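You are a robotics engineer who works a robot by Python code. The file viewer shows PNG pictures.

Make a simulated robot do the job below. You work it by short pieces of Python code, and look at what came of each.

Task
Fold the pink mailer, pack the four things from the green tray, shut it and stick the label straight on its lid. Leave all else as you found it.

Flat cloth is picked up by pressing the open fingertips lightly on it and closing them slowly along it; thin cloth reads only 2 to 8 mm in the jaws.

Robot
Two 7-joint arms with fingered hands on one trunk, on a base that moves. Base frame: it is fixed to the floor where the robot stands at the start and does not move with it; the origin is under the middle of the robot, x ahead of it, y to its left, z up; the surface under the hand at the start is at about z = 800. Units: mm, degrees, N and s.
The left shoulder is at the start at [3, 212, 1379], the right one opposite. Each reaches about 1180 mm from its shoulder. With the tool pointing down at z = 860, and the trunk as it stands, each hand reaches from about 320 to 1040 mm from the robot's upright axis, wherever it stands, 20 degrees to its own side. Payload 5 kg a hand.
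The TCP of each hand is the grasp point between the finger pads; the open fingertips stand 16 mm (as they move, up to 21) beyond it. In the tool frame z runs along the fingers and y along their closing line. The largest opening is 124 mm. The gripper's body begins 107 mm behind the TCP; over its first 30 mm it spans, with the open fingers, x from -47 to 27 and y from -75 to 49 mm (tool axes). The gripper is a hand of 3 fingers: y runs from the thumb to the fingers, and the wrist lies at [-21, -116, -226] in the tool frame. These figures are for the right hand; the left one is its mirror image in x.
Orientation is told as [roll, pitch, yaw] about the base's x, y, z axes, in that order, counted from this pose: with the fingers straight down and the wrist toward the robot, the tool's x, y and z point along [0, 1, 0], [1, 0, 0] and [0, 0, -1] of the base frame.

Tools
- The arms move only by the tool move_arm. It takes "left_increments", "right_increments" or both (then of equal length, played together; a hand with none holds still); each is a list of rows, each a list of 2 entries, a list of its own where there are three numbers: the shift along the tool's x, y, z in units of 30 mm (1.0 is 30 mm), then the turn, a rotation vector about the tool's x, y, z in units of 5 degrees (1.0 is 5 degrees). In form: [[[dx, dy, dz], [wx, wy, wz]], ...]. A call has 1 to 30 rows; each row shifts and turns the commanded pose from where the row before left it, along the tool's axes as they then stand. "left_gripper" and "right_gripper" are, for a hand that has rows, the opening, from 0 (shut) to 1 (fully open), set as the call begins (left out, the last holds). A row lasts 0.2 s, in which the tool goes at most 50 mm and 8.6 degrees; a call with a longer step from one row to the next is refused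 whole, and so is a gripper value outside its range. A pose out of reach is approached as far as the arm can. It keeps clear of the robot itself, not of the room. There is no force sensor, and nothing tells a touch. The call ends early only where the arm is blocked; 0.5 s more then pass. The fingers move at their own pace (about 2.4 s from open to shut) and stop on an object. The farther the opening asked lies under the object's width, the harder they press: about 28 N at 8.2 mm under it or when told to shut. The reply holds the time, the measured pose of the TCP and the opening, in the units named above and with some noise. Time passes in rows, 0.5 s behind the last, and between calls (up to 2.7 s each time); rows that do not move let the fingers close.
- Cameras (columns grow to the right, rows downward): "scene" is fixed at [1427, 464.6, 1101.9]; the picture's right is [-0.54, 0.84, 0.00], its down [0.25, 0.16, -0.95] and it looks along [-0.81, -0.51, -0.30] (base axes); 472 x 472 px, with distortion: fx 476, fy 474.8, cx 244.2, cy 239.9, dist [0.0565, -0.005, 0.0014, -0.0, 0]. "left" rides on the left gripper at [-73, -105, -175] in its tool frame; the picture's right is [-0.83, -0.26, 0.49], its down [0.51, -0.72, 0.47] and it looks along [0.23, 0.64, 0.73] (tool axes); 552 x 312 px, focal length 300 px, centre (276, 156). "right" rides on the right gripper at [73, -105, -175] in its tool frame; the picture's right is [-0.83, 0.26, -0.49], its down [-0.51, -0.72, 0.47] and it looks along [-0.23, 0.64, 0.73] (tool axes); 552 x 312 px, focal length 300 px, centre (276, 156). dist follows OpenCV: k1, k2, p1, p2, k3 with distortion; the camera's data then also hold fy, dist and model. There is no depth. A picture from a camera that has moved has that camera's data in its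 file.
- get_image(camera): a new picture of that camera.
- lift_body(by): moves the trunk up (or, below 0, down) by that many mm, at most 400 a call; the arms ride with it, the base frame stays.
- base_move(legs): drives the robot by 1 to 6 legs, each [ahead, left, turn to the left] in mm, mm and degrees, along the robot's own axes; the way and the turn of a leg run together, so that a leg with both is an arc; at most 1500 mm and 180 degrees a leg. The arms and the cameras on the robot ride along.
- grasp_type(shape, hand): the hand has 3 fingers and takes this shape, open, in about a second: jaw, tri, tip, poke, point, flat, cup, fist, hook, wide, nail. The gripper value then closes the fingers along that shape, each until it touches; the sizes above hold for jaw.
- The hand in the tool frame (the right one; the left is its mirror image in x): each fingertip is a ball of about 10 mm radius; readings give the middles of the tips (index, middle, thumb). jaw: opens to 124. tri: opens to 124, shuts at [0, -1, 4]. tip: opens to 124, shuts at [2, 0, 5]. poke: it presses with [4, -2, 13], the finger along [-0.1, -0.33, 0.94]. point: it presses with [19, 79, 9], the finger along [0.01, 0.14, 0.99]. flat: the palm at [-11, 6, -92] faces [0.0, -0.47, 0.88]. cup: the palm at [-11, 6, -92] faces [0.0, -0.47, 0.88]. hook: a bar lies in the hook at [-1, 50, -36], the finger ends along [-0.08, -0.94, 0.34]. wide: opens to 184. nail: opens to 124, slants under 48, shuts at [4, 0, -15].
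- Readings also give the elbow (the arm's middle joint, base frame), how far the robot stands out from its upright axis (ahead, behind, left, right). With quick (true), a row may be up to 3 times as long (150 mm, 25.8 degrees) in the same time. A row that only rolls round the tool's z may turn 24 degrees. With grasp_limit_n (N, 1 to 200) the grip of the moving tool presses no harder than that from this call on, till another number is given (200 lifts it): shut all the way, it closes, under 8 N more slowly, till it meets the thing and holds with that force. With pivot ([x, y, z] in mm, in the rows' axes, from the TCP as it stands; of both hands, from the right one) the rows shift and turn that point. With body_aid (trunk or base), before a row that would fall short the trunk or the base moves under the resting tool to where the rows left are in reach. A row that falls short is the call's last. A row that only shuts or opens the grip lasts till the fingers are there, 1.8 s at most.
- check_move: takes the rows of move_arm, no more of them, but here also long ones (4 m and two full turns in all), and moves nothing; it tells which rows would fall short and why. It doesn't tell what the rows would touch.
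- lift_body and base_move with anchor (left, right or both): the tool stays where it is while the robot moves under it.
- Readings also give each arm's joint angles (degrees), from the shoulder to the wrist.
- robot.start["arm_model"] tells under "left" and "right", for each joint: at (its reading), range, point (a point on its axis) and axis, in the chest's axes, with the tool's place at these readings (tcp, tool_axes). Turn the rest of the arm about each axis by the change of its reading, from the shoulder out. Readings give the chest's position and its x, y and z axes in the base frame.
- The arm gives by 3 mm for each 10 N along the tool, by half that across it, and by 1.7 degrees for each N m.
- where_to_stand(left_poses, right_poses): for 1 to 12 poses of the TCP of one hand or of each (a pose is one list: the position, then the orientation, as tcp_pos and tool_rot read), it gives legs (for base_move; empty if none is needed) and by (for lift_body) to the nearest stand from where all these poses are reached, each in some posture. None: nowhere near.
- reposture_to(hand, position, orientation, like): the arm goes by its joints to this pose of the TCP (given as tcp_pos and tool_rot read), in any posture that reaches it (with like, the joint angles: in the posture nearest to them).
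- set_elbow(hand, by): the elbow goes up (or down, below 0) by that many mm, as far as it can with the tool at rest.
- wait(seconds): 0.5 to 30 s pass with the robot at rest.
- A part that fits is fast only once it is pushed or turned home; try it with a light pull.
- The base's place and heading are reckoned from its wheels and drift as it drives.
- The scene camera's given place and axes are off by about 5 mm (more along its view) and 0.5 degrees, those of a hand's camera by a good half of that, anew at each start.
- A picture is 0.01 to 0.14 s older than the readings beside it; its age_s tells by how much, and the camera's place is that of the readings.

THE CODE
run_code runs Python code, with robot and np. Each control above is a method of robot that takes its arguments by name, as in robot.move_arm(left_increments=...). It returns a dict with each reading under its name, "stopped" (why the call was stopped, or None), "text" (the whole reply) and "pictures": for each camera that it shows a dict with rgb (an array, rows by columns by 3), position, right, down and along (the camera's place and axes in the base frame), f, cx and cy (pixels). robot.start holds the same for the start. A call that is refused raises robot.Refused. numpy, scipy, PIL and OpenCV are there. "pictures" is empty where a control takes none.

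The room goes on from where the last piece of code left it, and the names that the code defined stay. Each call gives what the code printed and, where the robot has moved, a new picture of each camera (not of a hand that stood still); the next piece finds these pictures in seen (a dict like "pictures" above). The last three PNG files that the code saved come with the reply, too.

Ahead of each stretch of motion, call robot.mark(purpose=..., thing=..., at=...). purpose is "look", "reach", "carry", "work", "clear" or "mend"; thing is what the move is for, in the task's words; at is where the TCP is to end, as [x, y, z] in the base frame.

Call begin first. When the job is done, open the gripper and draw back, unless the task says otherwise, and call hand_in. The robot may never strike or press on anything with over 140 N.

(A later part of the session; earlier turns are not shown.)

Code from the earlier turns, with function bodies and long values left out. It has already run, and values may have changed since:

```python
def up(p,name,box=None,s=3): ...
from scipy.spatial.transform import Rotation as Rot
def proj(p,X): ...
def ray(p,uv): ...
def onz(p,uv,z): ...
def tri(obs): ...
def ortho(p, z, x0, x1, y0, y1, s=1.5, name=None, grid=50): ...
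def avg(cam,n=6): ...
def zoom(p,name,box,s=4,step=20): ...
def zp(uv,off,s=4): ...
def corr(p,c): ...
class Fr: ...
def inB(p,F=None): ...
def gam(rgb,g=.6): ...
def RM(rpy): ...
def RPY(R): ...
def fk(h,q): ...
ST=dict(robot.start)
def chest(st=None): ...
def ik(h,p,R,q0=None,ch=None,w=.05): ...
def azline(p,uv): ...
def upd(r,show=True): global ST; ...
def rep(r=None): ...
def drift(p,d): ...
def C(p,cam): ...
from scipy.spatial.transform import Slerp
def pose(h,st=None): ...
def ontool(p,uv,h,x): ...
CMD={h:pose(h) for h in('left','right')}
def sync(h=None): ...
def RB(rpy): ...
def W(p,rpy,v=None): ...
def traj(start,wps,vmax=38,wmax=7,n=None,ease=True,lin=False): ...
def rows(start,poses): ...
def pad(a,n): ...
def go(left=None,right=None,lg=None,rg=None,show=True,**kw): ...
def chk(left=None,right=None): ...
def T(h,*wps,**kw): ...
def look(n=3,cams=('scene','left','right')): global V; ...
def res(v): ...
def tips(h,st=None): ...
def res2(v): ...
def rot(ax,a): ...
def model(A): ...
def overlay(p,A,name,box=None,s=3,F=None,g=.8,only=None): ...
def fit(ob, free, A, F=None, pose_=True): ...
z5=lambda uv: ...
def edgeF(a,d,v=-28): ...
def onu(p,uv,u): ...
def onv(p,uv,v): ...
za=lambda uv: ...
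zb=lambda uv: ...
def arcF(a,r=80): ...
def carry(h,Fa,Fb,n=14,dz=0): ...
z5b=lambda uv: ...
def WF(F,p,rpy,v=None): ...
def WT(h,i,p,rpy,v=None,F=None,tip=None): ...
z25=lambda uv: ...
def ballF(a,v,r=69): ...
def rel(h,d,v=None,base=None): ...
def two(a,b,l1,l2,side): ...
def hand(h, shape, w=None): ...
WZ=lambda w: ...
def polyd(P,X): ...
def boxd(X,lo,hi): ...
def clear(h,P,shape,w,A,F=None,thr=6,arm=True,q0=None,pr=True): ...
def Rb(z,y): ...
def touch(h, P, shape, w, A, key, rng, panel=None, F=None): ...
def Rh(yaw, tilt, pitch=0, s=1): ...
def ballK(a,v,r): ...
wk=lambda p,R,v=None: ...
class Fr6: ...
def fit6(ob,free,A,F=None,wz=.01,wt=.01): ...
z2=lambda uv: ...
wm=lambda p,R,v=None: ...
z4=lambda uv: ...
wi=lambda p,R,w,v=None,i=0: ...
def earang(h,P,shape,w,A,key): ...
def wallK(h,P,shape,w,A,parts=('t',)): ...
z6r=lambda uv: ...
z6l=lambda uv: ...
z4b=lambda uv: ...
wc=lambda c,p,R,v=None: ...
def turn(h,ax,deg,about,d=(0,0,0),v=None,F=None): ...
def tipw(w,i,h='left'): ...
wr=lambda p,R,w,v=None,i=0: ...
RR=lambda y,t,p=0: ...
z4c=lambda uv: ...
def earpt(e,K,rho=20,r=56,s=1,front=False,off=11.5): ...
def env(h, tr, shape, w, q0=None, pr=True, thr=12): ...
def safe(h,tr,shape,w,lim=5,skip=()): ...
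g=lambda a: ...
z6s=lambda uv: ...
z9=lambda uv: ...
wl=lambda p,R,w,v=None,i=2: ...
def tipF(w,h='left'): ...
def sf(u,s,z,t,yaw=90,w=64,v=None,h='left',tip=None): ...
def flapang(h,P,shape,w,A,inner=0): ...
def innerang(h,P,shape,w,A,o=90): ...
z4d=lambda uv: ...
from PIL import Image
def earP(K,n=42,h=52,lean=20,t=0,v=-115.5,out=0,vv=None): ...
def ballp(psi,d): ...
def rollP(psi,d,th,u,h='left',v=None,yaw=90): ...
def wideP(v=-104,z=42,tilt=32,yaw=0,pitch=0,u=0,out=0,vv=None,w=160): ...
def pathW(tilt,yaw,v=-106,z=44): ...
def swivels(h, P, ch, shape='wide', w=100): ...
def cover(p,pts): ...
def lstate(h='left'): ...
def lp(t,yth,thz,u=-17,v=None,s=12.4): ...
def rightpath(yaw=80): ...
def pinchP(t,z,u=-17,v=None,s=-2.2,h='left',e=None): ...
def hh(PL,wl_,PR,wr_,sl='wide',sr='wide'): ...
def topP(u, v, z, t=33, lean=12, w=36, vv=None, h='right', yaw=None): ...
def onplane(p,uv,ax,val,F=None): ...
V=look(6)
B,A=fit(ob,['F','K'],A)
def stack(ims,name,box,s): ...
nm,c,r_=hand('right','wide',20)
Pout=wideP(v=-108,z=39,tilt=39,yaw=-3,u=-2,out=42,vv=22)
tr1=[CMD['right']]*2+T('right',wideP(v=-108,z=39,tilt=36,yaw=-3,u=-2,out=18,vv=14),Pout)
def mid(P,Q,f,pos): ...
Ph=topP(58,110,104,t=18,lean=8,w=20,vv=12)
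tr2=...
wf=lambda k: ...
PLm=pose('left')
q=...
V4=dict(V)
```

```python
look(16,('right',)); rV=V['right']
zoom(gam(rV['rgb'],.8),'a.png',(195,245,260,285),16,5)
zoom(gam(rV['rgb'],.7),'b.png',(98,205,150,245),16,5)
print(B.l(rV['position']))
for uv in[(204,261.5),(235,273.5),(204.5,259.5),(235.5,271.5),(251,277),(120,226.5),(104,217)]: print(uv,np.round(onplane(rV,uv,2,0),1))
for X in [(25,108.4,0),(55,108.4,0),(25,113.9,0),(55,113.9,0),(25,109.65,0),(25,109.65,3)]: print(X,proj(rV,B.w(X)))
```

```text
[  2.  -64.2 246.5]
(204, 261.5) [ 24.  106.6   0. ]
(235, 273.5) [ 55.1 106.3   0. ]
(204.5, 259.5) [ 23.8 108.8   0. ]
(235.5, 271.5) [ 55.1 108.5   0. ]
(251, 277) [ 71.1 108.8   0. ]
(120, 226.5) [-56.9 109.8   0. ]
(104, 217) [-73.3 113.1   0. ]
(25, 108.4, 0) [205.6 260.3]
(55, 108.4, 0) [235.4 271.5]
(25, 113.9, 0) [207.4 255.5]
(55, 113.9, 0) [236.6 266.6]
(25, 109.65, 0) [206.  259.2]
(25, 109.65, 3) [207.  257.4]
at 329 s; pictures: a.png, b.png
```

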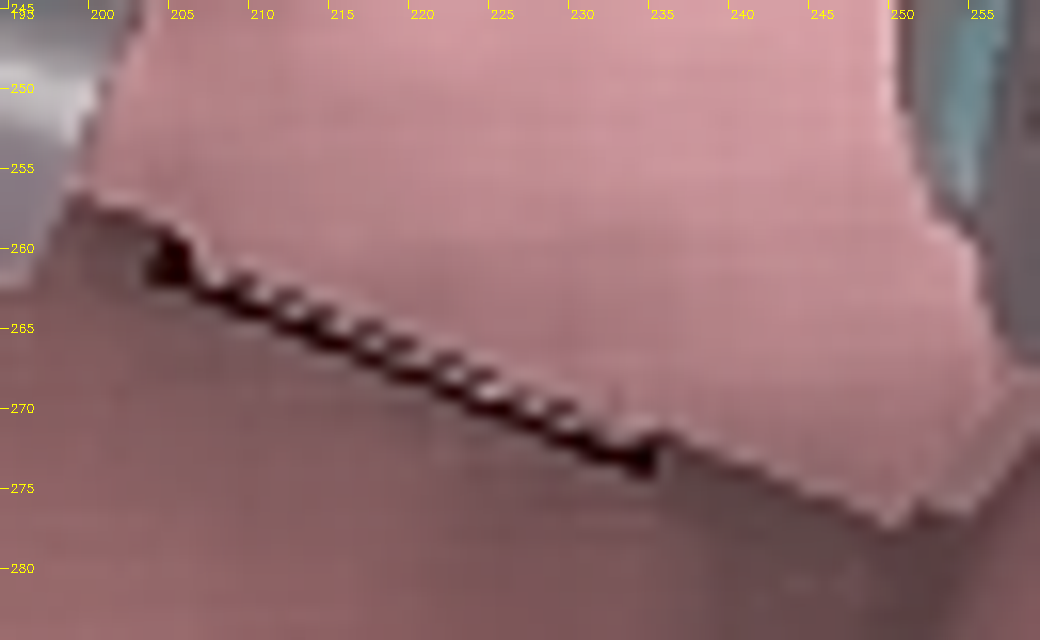

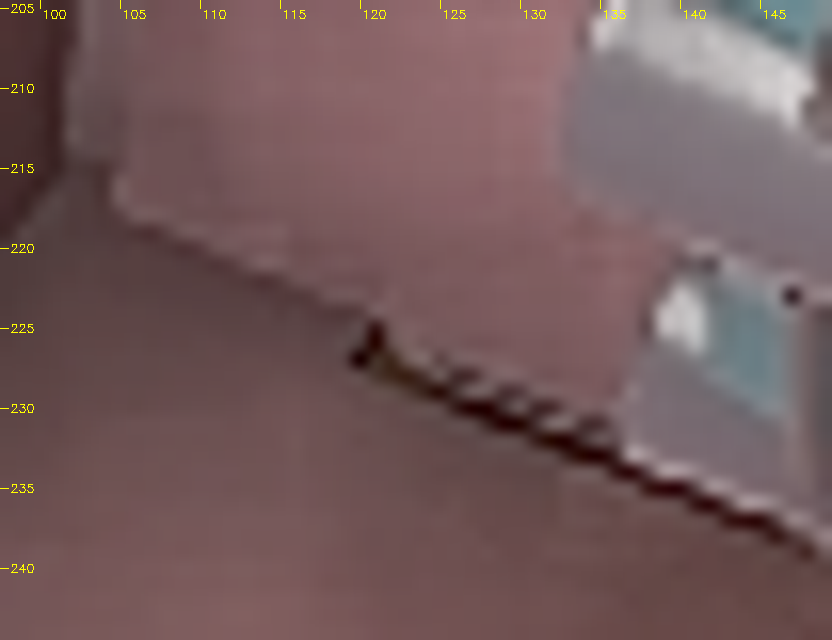

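```python
zoom(gam(rV['rgb'],.6),'a.png',(220,170,300,235),12,5)
zoom(gam(rV['rgb'],.6),'b.png',(100,135,160,175),12,5)
for uv in[(230,194.5),(260,207.5),(290,221.5),(260,210),(118,146),(148,158.5)]: print(uv,[np.round(onplane(rV,uv,2,z),1) for z in(84,87)])
X=tips('right'); print(B.l(X)); print(proj(V4['scene'],X), proj(rV,X))
```

```text
(230, 194.5) [array([ 17.7, 111.9,  84. ]), array([ 17.4, 108.7,  87. ])]
(260, 207.5) [array([ 43.7, 111.5,  84. ]), array([ 42.9, 108.2,  87. ])]
(290, 221.5) [array([ 70.6, 109.9,  84. ]), array([ 69.4, 106.7,  87. ])]
(260, 210) [array([ 44.1, 108.8,  84. ]), array([ 43.4, 105.6,  87. ])]
(118, 146) [array([-72.9, 113.5,  84. ]), array([-71.5, 110.3,  87. ])]
(148, 158.5) [array([-49.8, 113.6,  84. ]), array([-48.9, 110.3,  87. ])]
[[ 46.9 110.3 105.7]
 [ 70.1 109.  100.9]
 [ 52.   70.9  92.8]]
[[468.3 240.2]
 [465.1 248.8]
 [433.1 246.2]] [[274.8 191.7]
 [299.1 208.6]
 [267.4 245.1]]
at 329 s; pictures: a.png, b.png
```

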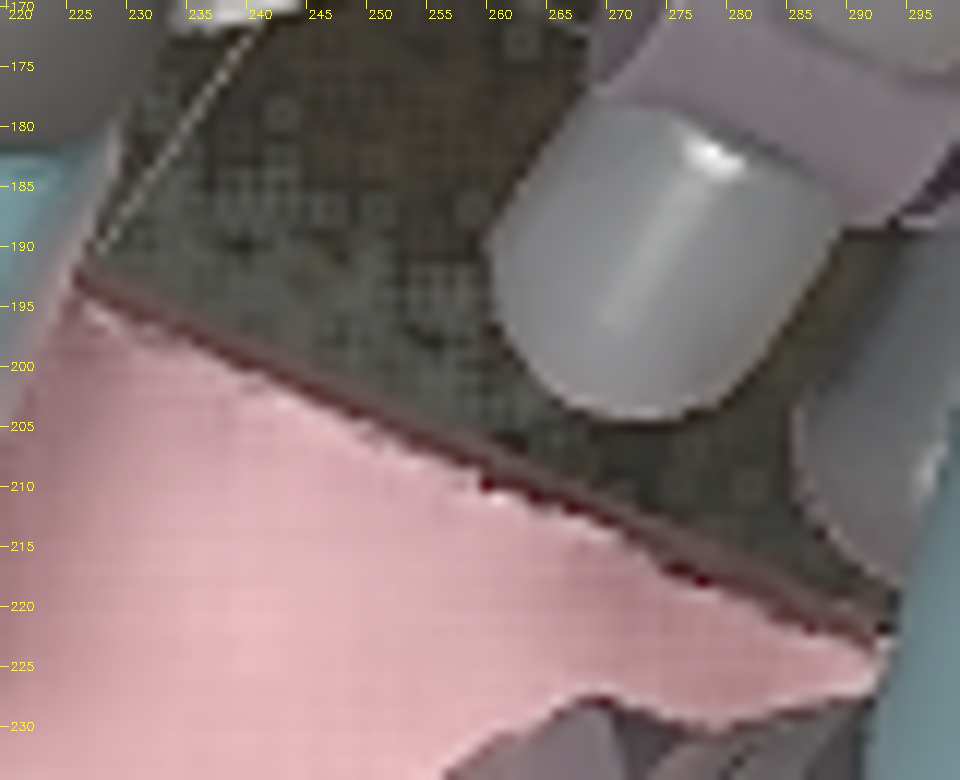

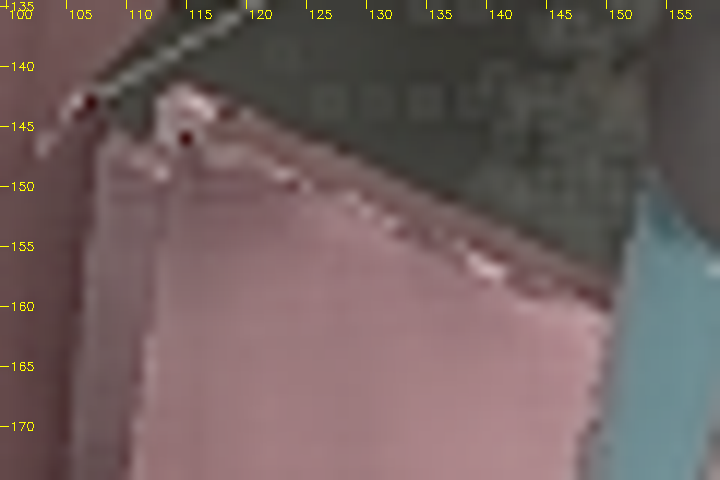

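```python
tr=T('right',rel('right',(0,-0.5,-6),6),rel('right',(0,-0.5,-19),3.5))
robot.mark(purpose='work',thing='pink mailer: press the left tabs into their slots',at=list(map(float,tr[-1][0])))
r=go(None,tr+[tr[-1]])
lstate(); print(ST['left_fingertips'],ST['right_fingertips']); print(B.l(tips('right')))
look(8); V5=dict(V)
zoom(gam(V['scene']['rgb'],.7),'a.png',(432,230,472,290),14,5)
zoom(gam(V['right']['rgb'],.8),'c.png',(80,120,340,312),4)
```

```text
t 330.8 stopped None
left B [-14.8 114.   29.6] rpy [  0.2  -4.7 -89.6] w 13.0 elb [-308.   560.   239.9] err [-2.3  0.5  4.9]
right B [54.3 89.6 93.1] rpy [  7.6 -18.9  87.9] w 20.7 elb [-295.4 -279.9  344.7] err [ 0.1 -0.1 10. ]
psi 180 d 56 thumb [-13.9 124.2  26.9] ball [-10.8 100.   27.3] tips y [12.1, 15.4, -10.4]
[[-8.4, 12.1, 4.1], [16.2, 15.4, 2.9], [1.0, -10.4, 1.9]] [[7.4, 20.4, 4.5], [-15.3, 21.1, 5.9], [0.6, -21.3, 2.5]]
[[ 47.1 110.3  96.4]
 [ 69.5 111.6  92.5]
 [ 52.7  70.3  83.9]]
at 331 s; pictures: scene, right, a.png, c.png
```

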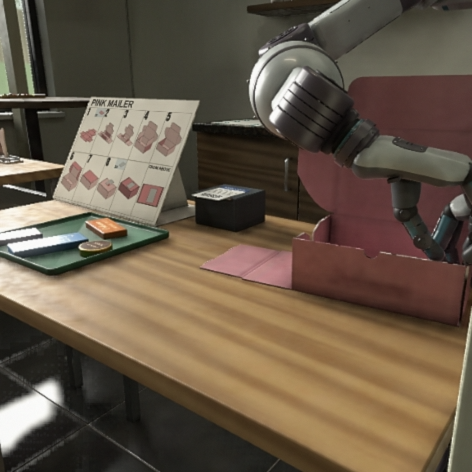

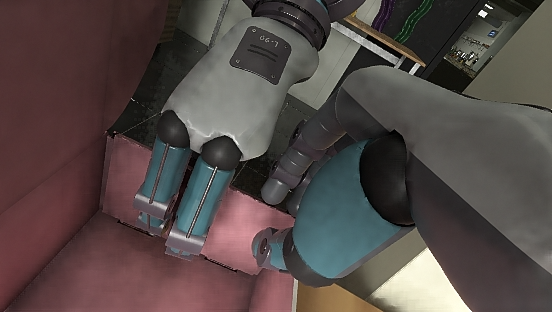

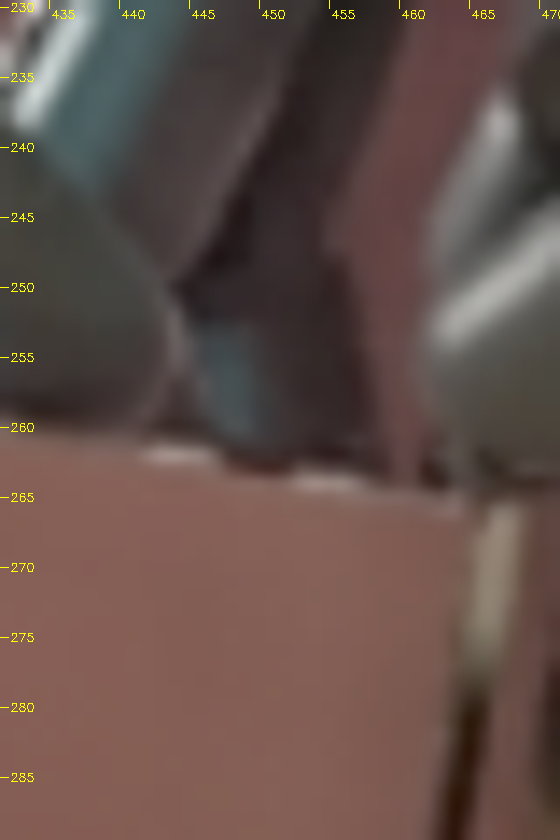

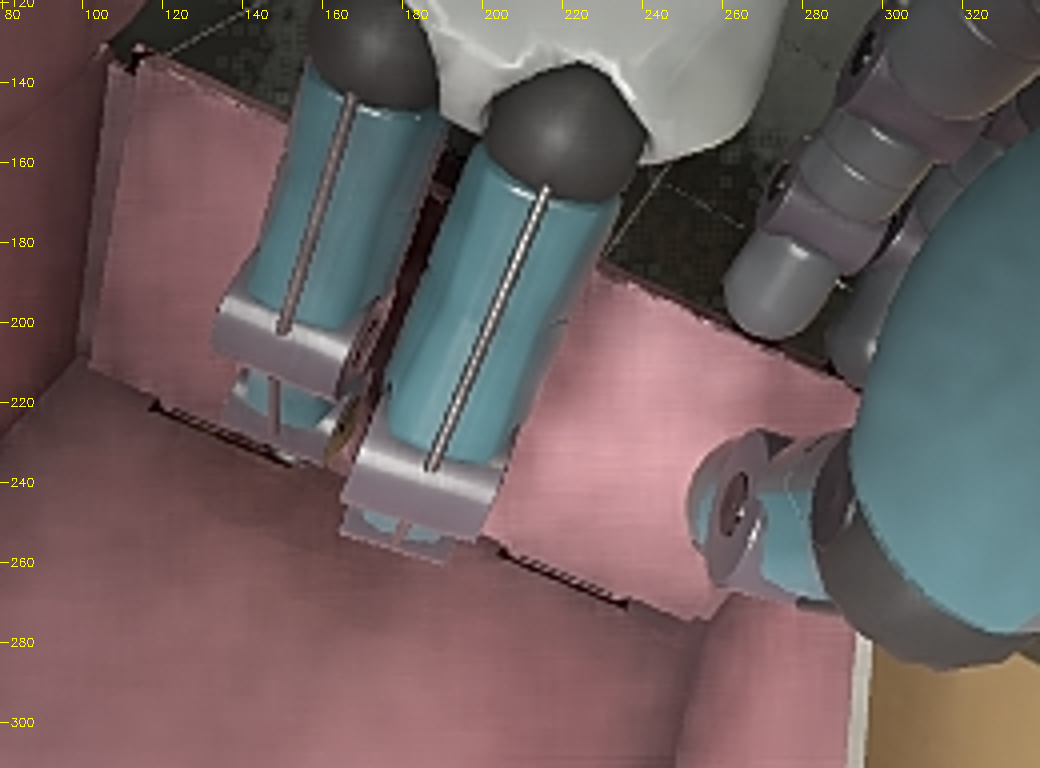

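```python
tr=T('right',rel('right',(0,0,15.5),8),rel('right',(-2,-3.6,16.5),4))
robot.mark(purpose='mend',thing='pink mailer: press the left tabs into their slots',at=list(map(float,tr[-1][0])))
r=go(None,tr)
lstate(); print(ST['right_fingertips']); print(B.l(tips('right')))
look(8); V6=dict(V)
zoom(gam(V['scene']['rgb'],.7),'a.png',(432,230,472,290),14,5)
zoom(gam(V['right']['rgb'],.8),'c.png',(180,160,320,290),7,10)
```

```text
t 332.1 stopped None
left B [-13.  113.5  29.5] rpy [  0.2  -4.6 -89.8] w 13.0 elb [-305.2  560.2  240.5] err [-0.5  0.   4.8]
right B [ 53.8  84.5 102.3] rpy [  8.4 -17.6  87.6] w 19.9 elb [-291.1 -286.7  348.4] err [ 1.6 -1.7  2.7]
psi 179 d 57 thumb [-13.  124.8  26. ] ball [-9.  98.9 27.1] tips y [13.5, 15.4, -11.5]
[[7.4, 20.4, 4.5], [-14.7, 19.1, 5.0], [0.6, -21.3, 2.5]]
[[ 46.7 105.2 105.3]
 [ 68.5 104.2 101.3]
 [ 52.1  64.9  93.6]]
at 332 s; pictures: scene, right, a.png, c.png
```

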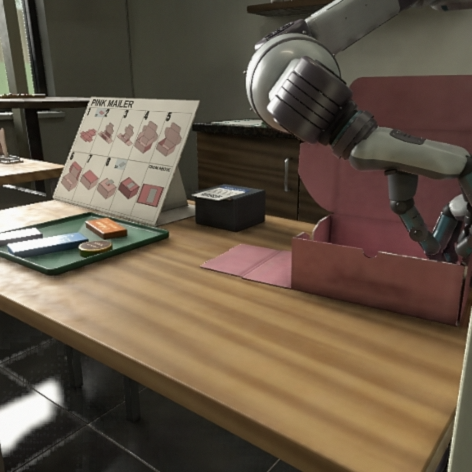

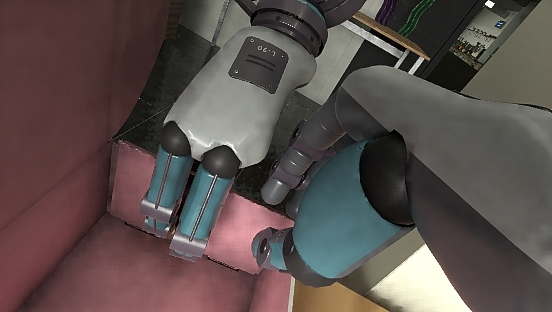

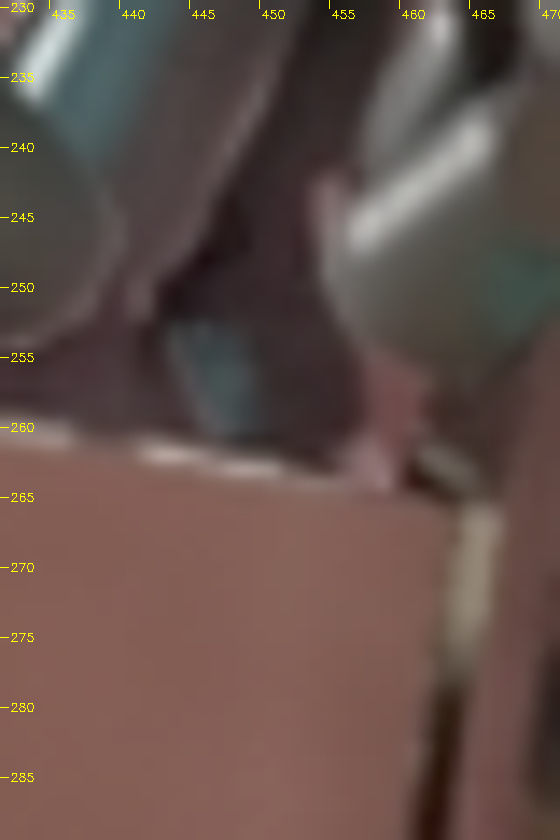

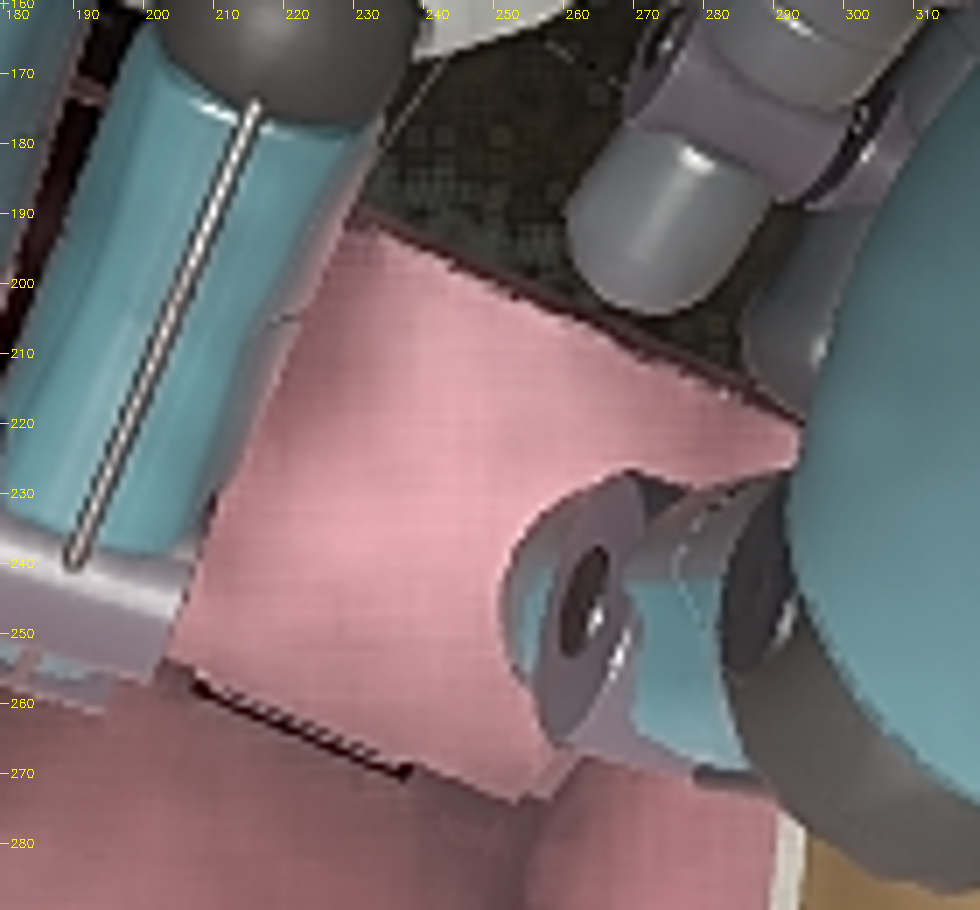

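```python
tr=T('right',rel('right',(0,0,-4),5),rel('right',(0,0,-17),3.5))
robot.mark(purpose='work',thing='pink mailer: press the left tabs into their slots',at=list(map(float,tr[-1][0])))
r=go(None,tr+[tr[-1]])
lstate(); print(ST['left_fingertips'],ST['right_fingertips']); print(B.l(tips('right')))
look(8); V7=dict(V)
zoom(gam(V['scene']['rgb'],.7),'a.png',(432,230,472,290),14,5)
zoom(gam(V['right']['rgb'],.8),'c.png',(180,160,320,290),7,10)
```

```text
t 333.6 stopped None
left B [-14.4 112.8  28.8] rpy [  0.2  -4.7 -89.7] w 12.9 elb [-303.7  562.1  237.6] err [-1.9 -0.7  4.1]
right B [53.1 87.  95.3] rpy [  7.4 -19.   88. ] w 21.7 elb [-295.1 -281.9  341.5] err [ 0.9  0.9 12.7]
psi 179 d 58 thumb [-12.7 123.6  25.8] ball [-10.7  98.2  25.7] tips y [13.5, 15.3, -11.0]
[[-8.3, 13.5, 4.3], [15.5, 15.3, 4.3], [1.8, -11.0, 2.1]] [[7.4, 20.4, 4.5], [-15.5, 21.3, 4.4], [0.6, -21.3, 2.5]]
[[ 45.9 107.7  98.6]
 [ 68.6 108.7  96.2]
 [ 51.5  67.7  86.1]]
at 334 s; pictures: scene, right, a.png, c.png
```

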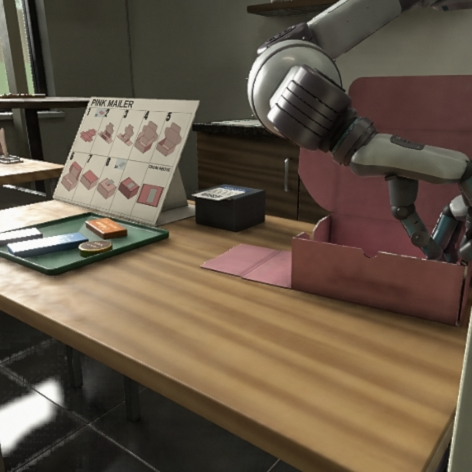

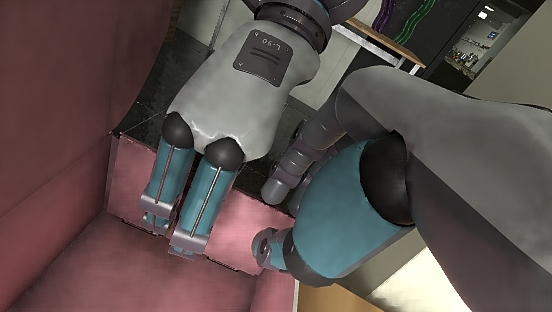

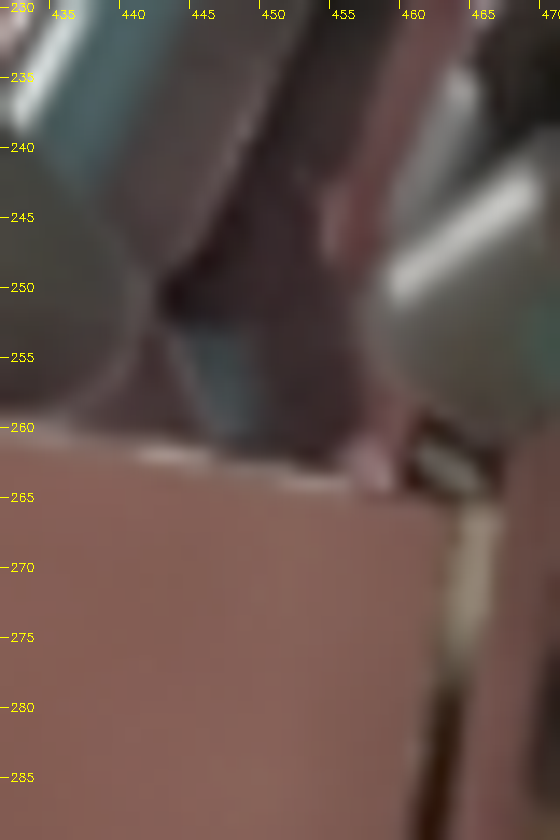

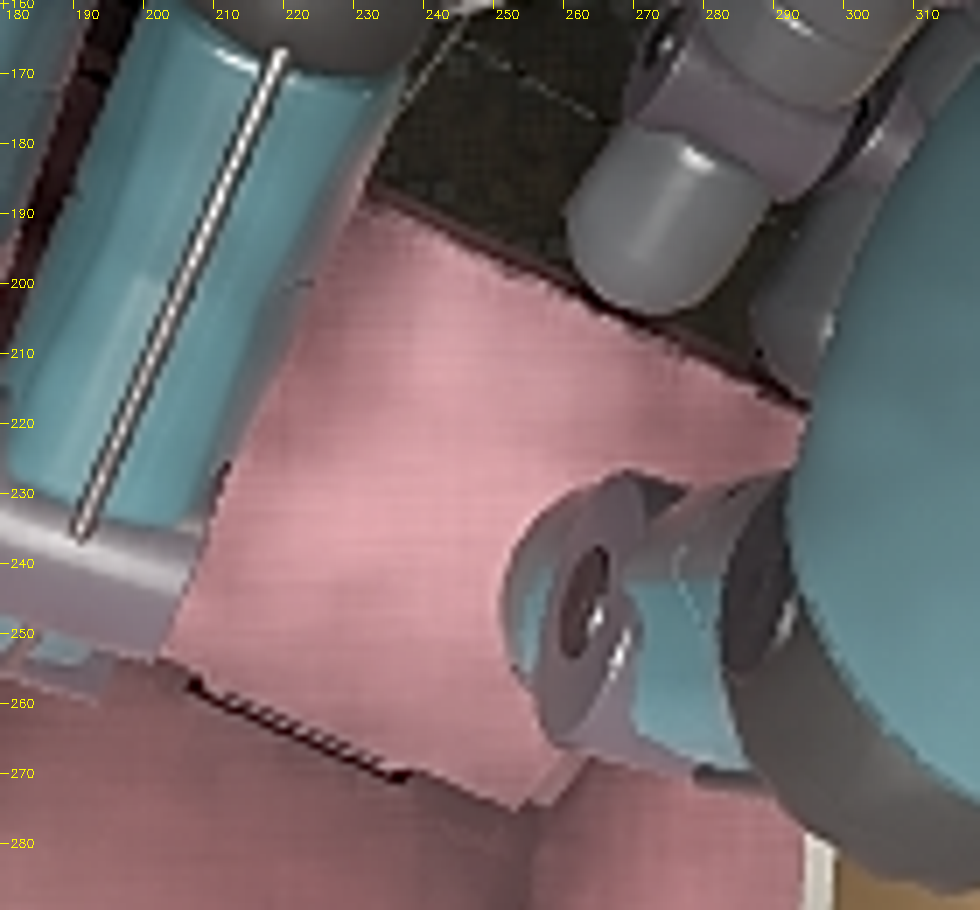

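```python
def tabview(Vs,name,s=14):
    out=[]
    for Vk in Vs:
        p=Vk['right']; c=proj(p,B.w((40,107.5,0))); x,y=int(round(c[0])),int(round(c[1]))
        zoom(gam(p['rgb'],.8),'_t.png',(x-24,y-16,x+40,y+16),s,5); out.append(np.array(Image.open('_t.png')))
    Image.fromarray(np.vstack(out)).save(name)
r=go([CMD['left']]*6,None,lg=0.0,grasp_limit_n=6)
lstate(); print(ST['left_fingertips'],ST['right_fingertips']); print(B.l(tips('right')))
look(8); V8=dict(V)
zoom(gam(V['scene']['rgb'],.7),'a.png',(432,230,472,290),14,5)
tabview([V7,V8],'c.png')
```

```text
t 335.1 stopped None
left B [-15.3 113.9  28.9] rpy [  0.2  -4.6 -89.7] w 11.2 elb [-307.7  559.3  236.3] err [-2.8  0.4  4.2]
right B [53.7 87.4 96. ] rpy [  7.3 -18.9  88.1] w 20.0 elb [-295.6 -283.   340.8] err [ 1.5  1.2 13.4]
psi 179 d 57 thumb [-14.6 125.2  24.7] ball [-11.   98.9  26.3] tips y [13.6, 16.1, -11.6]
[[-7.4, 13.6, 3.6], [15.9, 16.1, 4.0], [0.8, -11.6, 3.3]] [[7.4, 20.4, 4.5], [-14.9, 20.2, 4.9], [0.6, -21.3, 2.5]]
[[ 46.5 108.1  99.3]
 [ 68.6 108.2  96.2]
 [ 52.1  68.1  86.8]]
at 335 s; pictures: scene, a.png, _t.png, c.png
```

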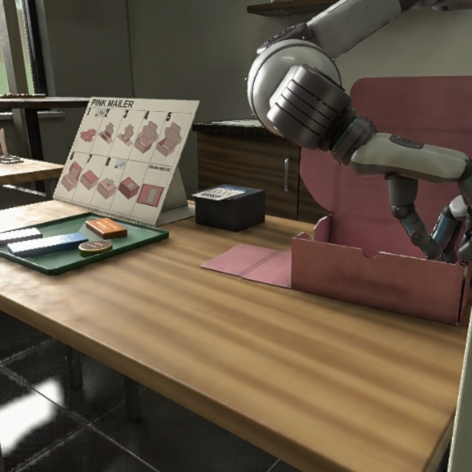

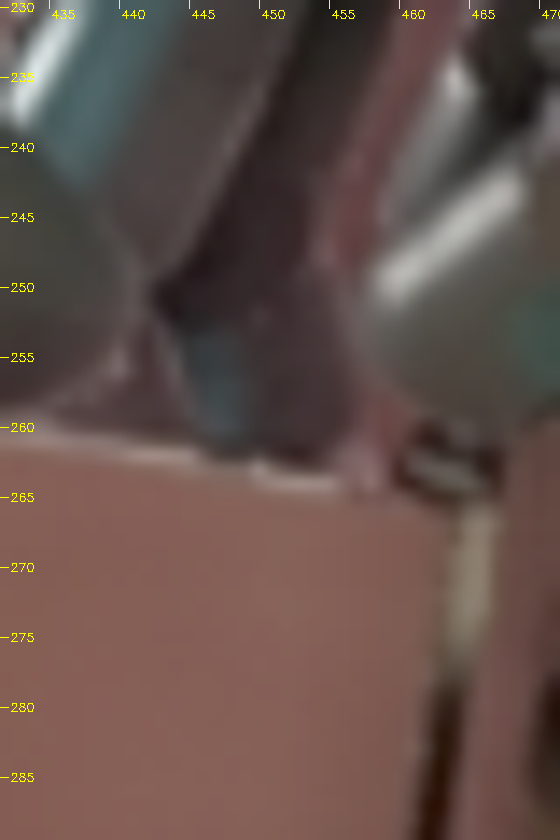

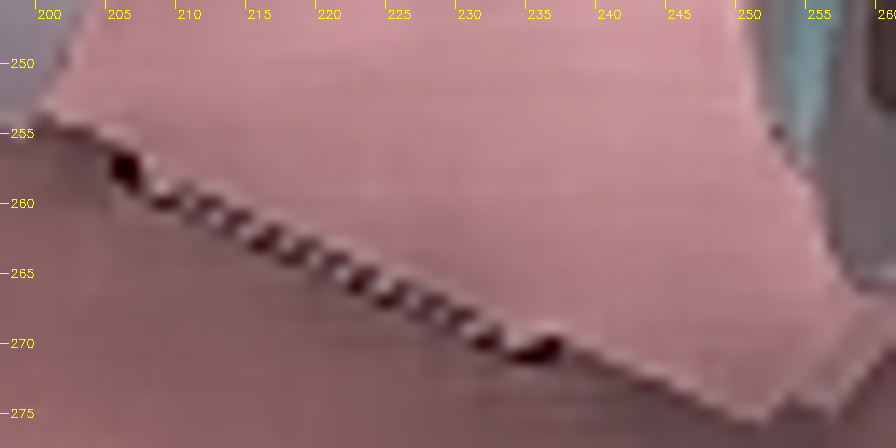

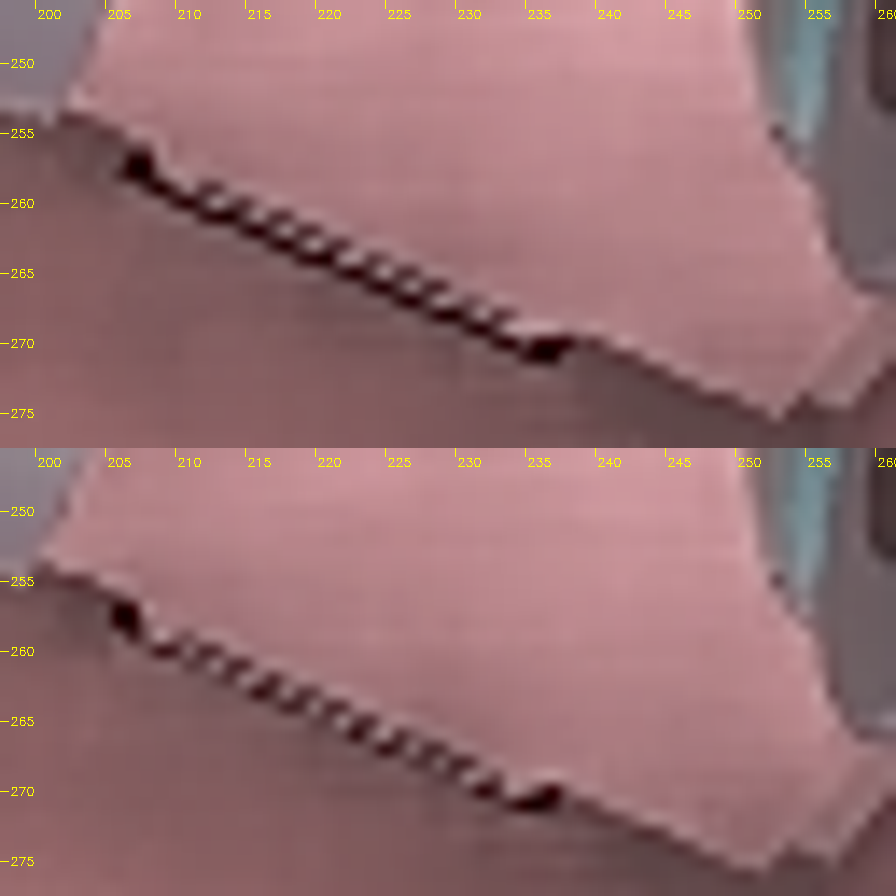

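```python
tr=T('right',rel('right',(0,-1,-8),2.5))
r=go(None,tr+[tr[-1]])
lstate(); print(ST['left_fingertips'],ST['right_fingertips']); print(B.l(tips('right')))
look(8); V9=dict(V)
stack([gam(v['scene']['rgb'],.7) for v in(V7,V8,V9)],'a.png',(450,245,472,280),20)
tabview([V7,V8,V9],'c.png',11)
zoom(gam(V['right']['rgb'],.8),'b.png',(80,120,340,312),4)
```

```text
t 336.4 stopped None
left B [-15.8 114.   27.7] rpy [  0.3  -4.6 -89.7] w 11.9 elb [-307.7  559.3  236.3] err [-3.3  0.5  3. ]
right B [52.2 87.  93.4] rpy [  6.8 -19.5  88.2] w 20.8 elb [-295.1 -280.8  338.1] err [-0.   1.9 18.8]
psi 179 d 59 thumb [-15.1 125.3  23.5] ball [-11.6  98.8  25.2] tips y [13.6, 16.3, -11.6]
[[-7.4, 13.6, 3.6], [15.6, 16.3, 3.9], [0.8, -11.6, 3.3]] [[7.4, 20.4, 4.5], [-15.8, 20.4, 3.0], [0.6, -21.3, 2.5]]
[[ 44.9 107.7  96.8]
 [ 68.1 107.4  95.6]
 [ 50.7  67.8  84. ]]
at 336 s; pictures: scene, _t.png, c.png, b.png
```

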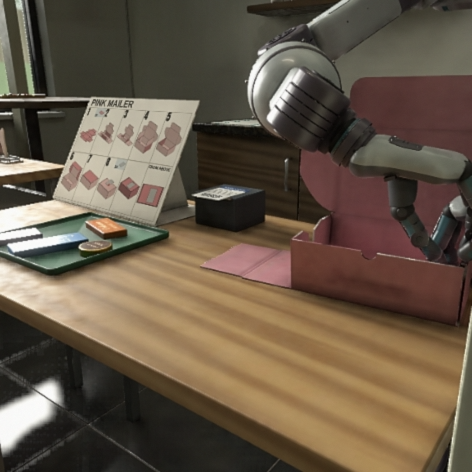

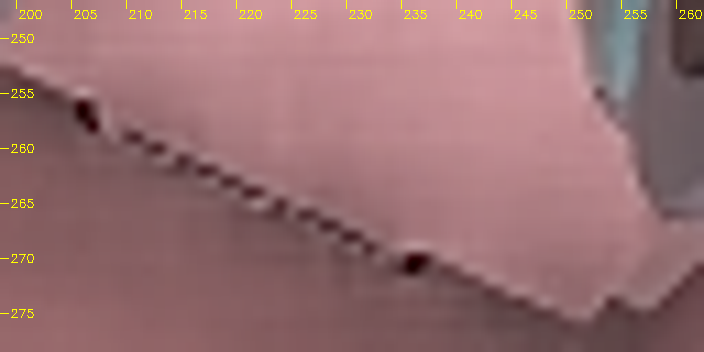

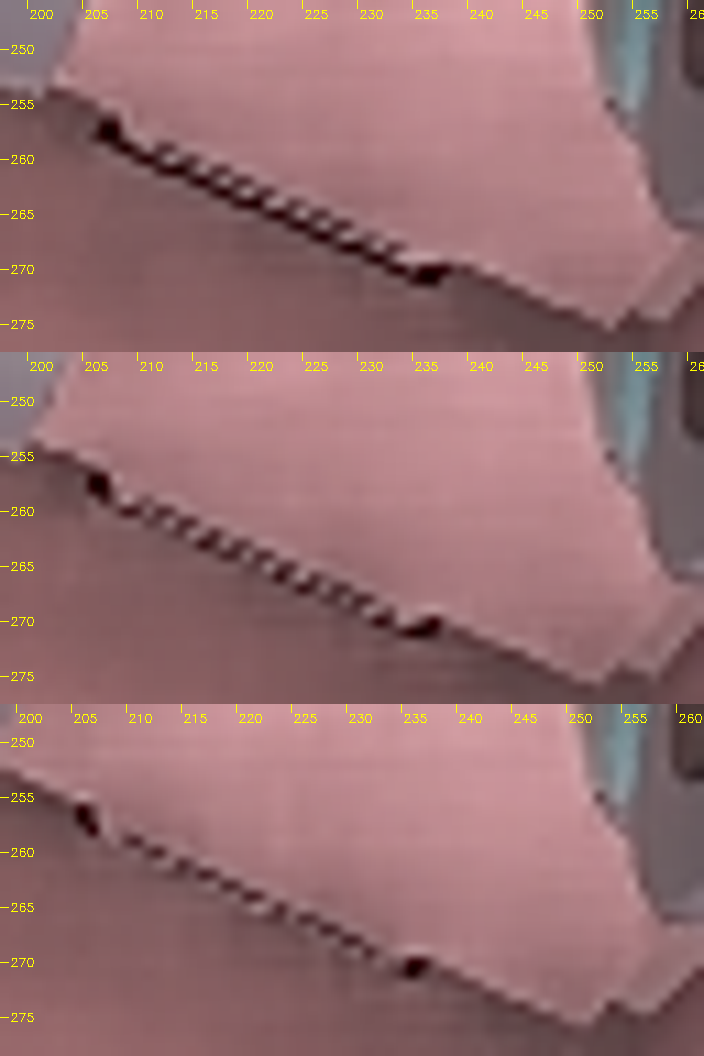

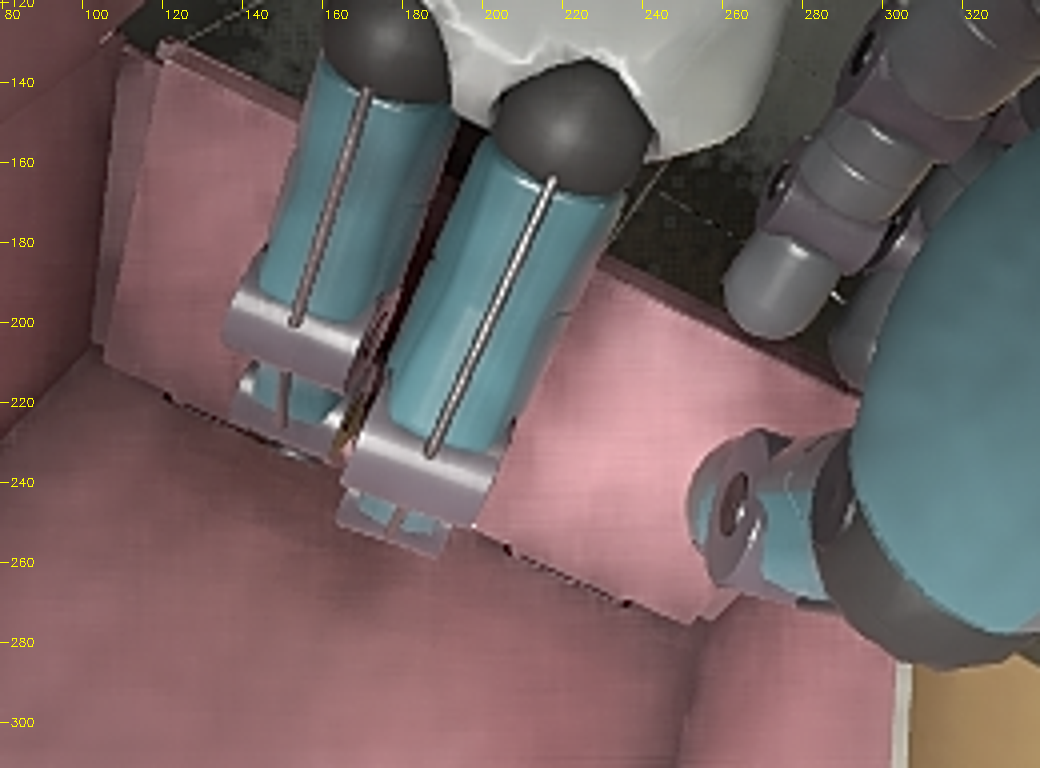

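```python
import io,os
def zimg(p,box,s,step=5):
    zoom(p,'/tmp/_z.bmp',box,s,step); return np.array(Image.open('/tmp/_z.bmp'))
def stack(ims,name,box,s,step=5): Image.fromarray(np.hstack([zimg(p,box,s,step) for p in ims])).save(name)
def tabview(Vs,name,s=14):
    out=[]
    for Vk in Vs:
        p=Vk['right']; c=proj(p,B.w((40,107.5,0))); x,y=int(round(c[0])),int(round(c[1]))
        out.append(zimg(gam(p['rgb'],.8),(x-24,y-16,x+40,y+16),s,5))
    Image.fromarray(np.vstack(out)).save(name)
stack([gam(v['scene']['rgb'],.7) for v in(V7,V8,V9)],'a.png',(450,245,472,280),18)
stack([gam(v['right']['rgb'],.6) for v in(V7,V8,V9)],'b.png',(225,175,265,215),10)
stack([gam(v['right']['rgb'],.6) for v in(V7,V8,V9)],'c.png',(100,120,160,240),7,10)
```

```text
at 336 s; pictures: a.png, b.png, c.png
```

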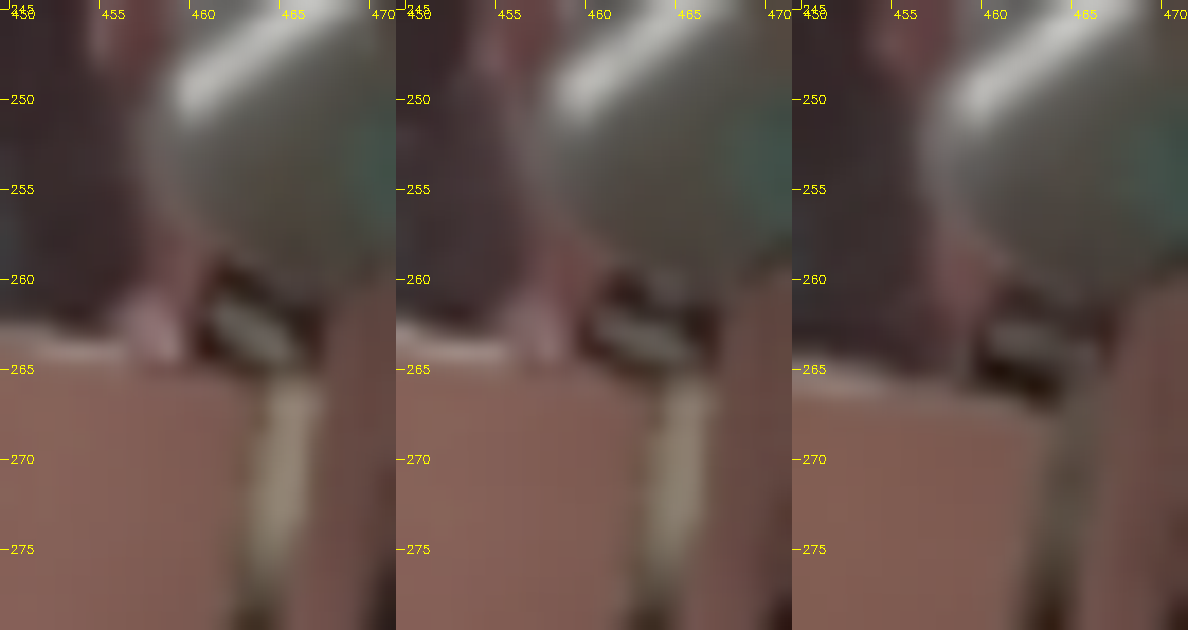

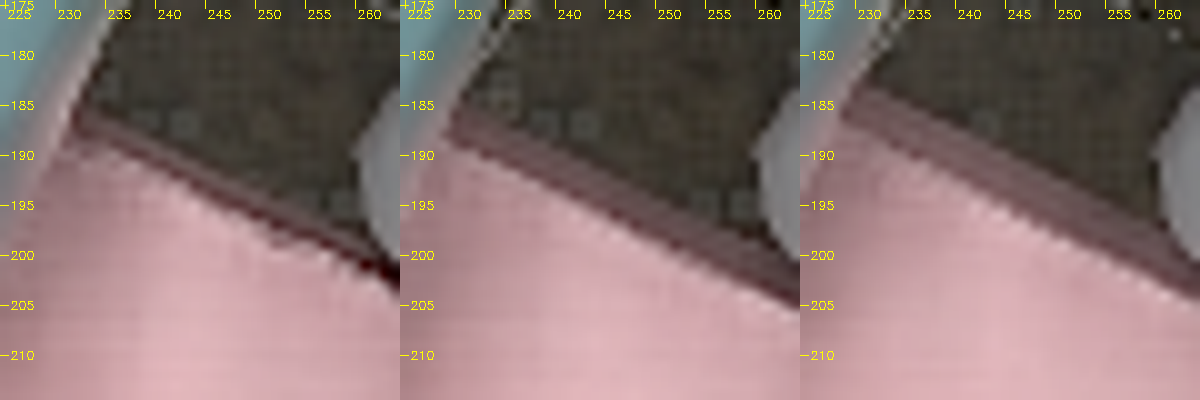

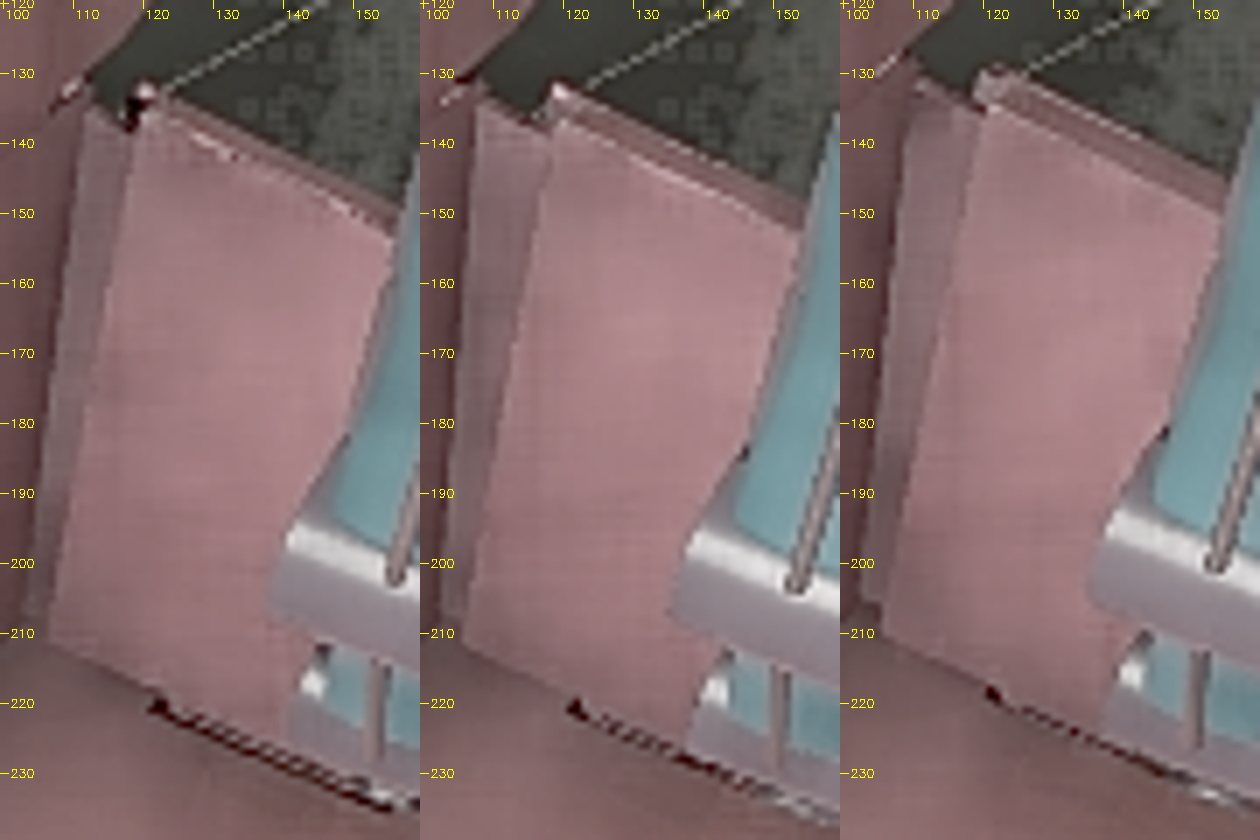

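```python
r=go([CMD['left']]*7,None,lg=0.0,grasp_limit_n=22)
lstate(); print(ST['left_fingertips'])
look(8); V10=dict(V)
stack([gam(v['scene']['rgb'],.7) for v in(V8,V9,V10)],'a.png',(450,245,472,280),18)
tabview([V8,V9,V10],'c.png',11)
stack([gam(v['right']['rgb'],.6) for v in(V8,V9,V10)],'b.png',(100,120,160,240),7,10)
```

```text
t 337.9 stopped None
left B [-15.7 114.   27.8] rpy [  0.3  -4.6 -89.7] w 9.3 elb [-307.7  559.3  236.3] err [-3.2  0.4  3.1]
right B [53.7 87.6 94.6] rpy [  6.7 -19.5  88.2] w 20.4 elb [-294.7 -283.3  337.8] err [ 1.5  2.4 20. ]
psi 180 d 59 thumb [-14.5 124.7  24.6] ball [-11.8  99.9  24.9] tips y [13.3, 14.4, -10.9]
[[-9.3, 13.3, 4.4], [17.0, 14.4, 3.7], [1.3, -10.9, 2.3]]
at 338 s; pictures: scene, a.png, c.png, b.png
```

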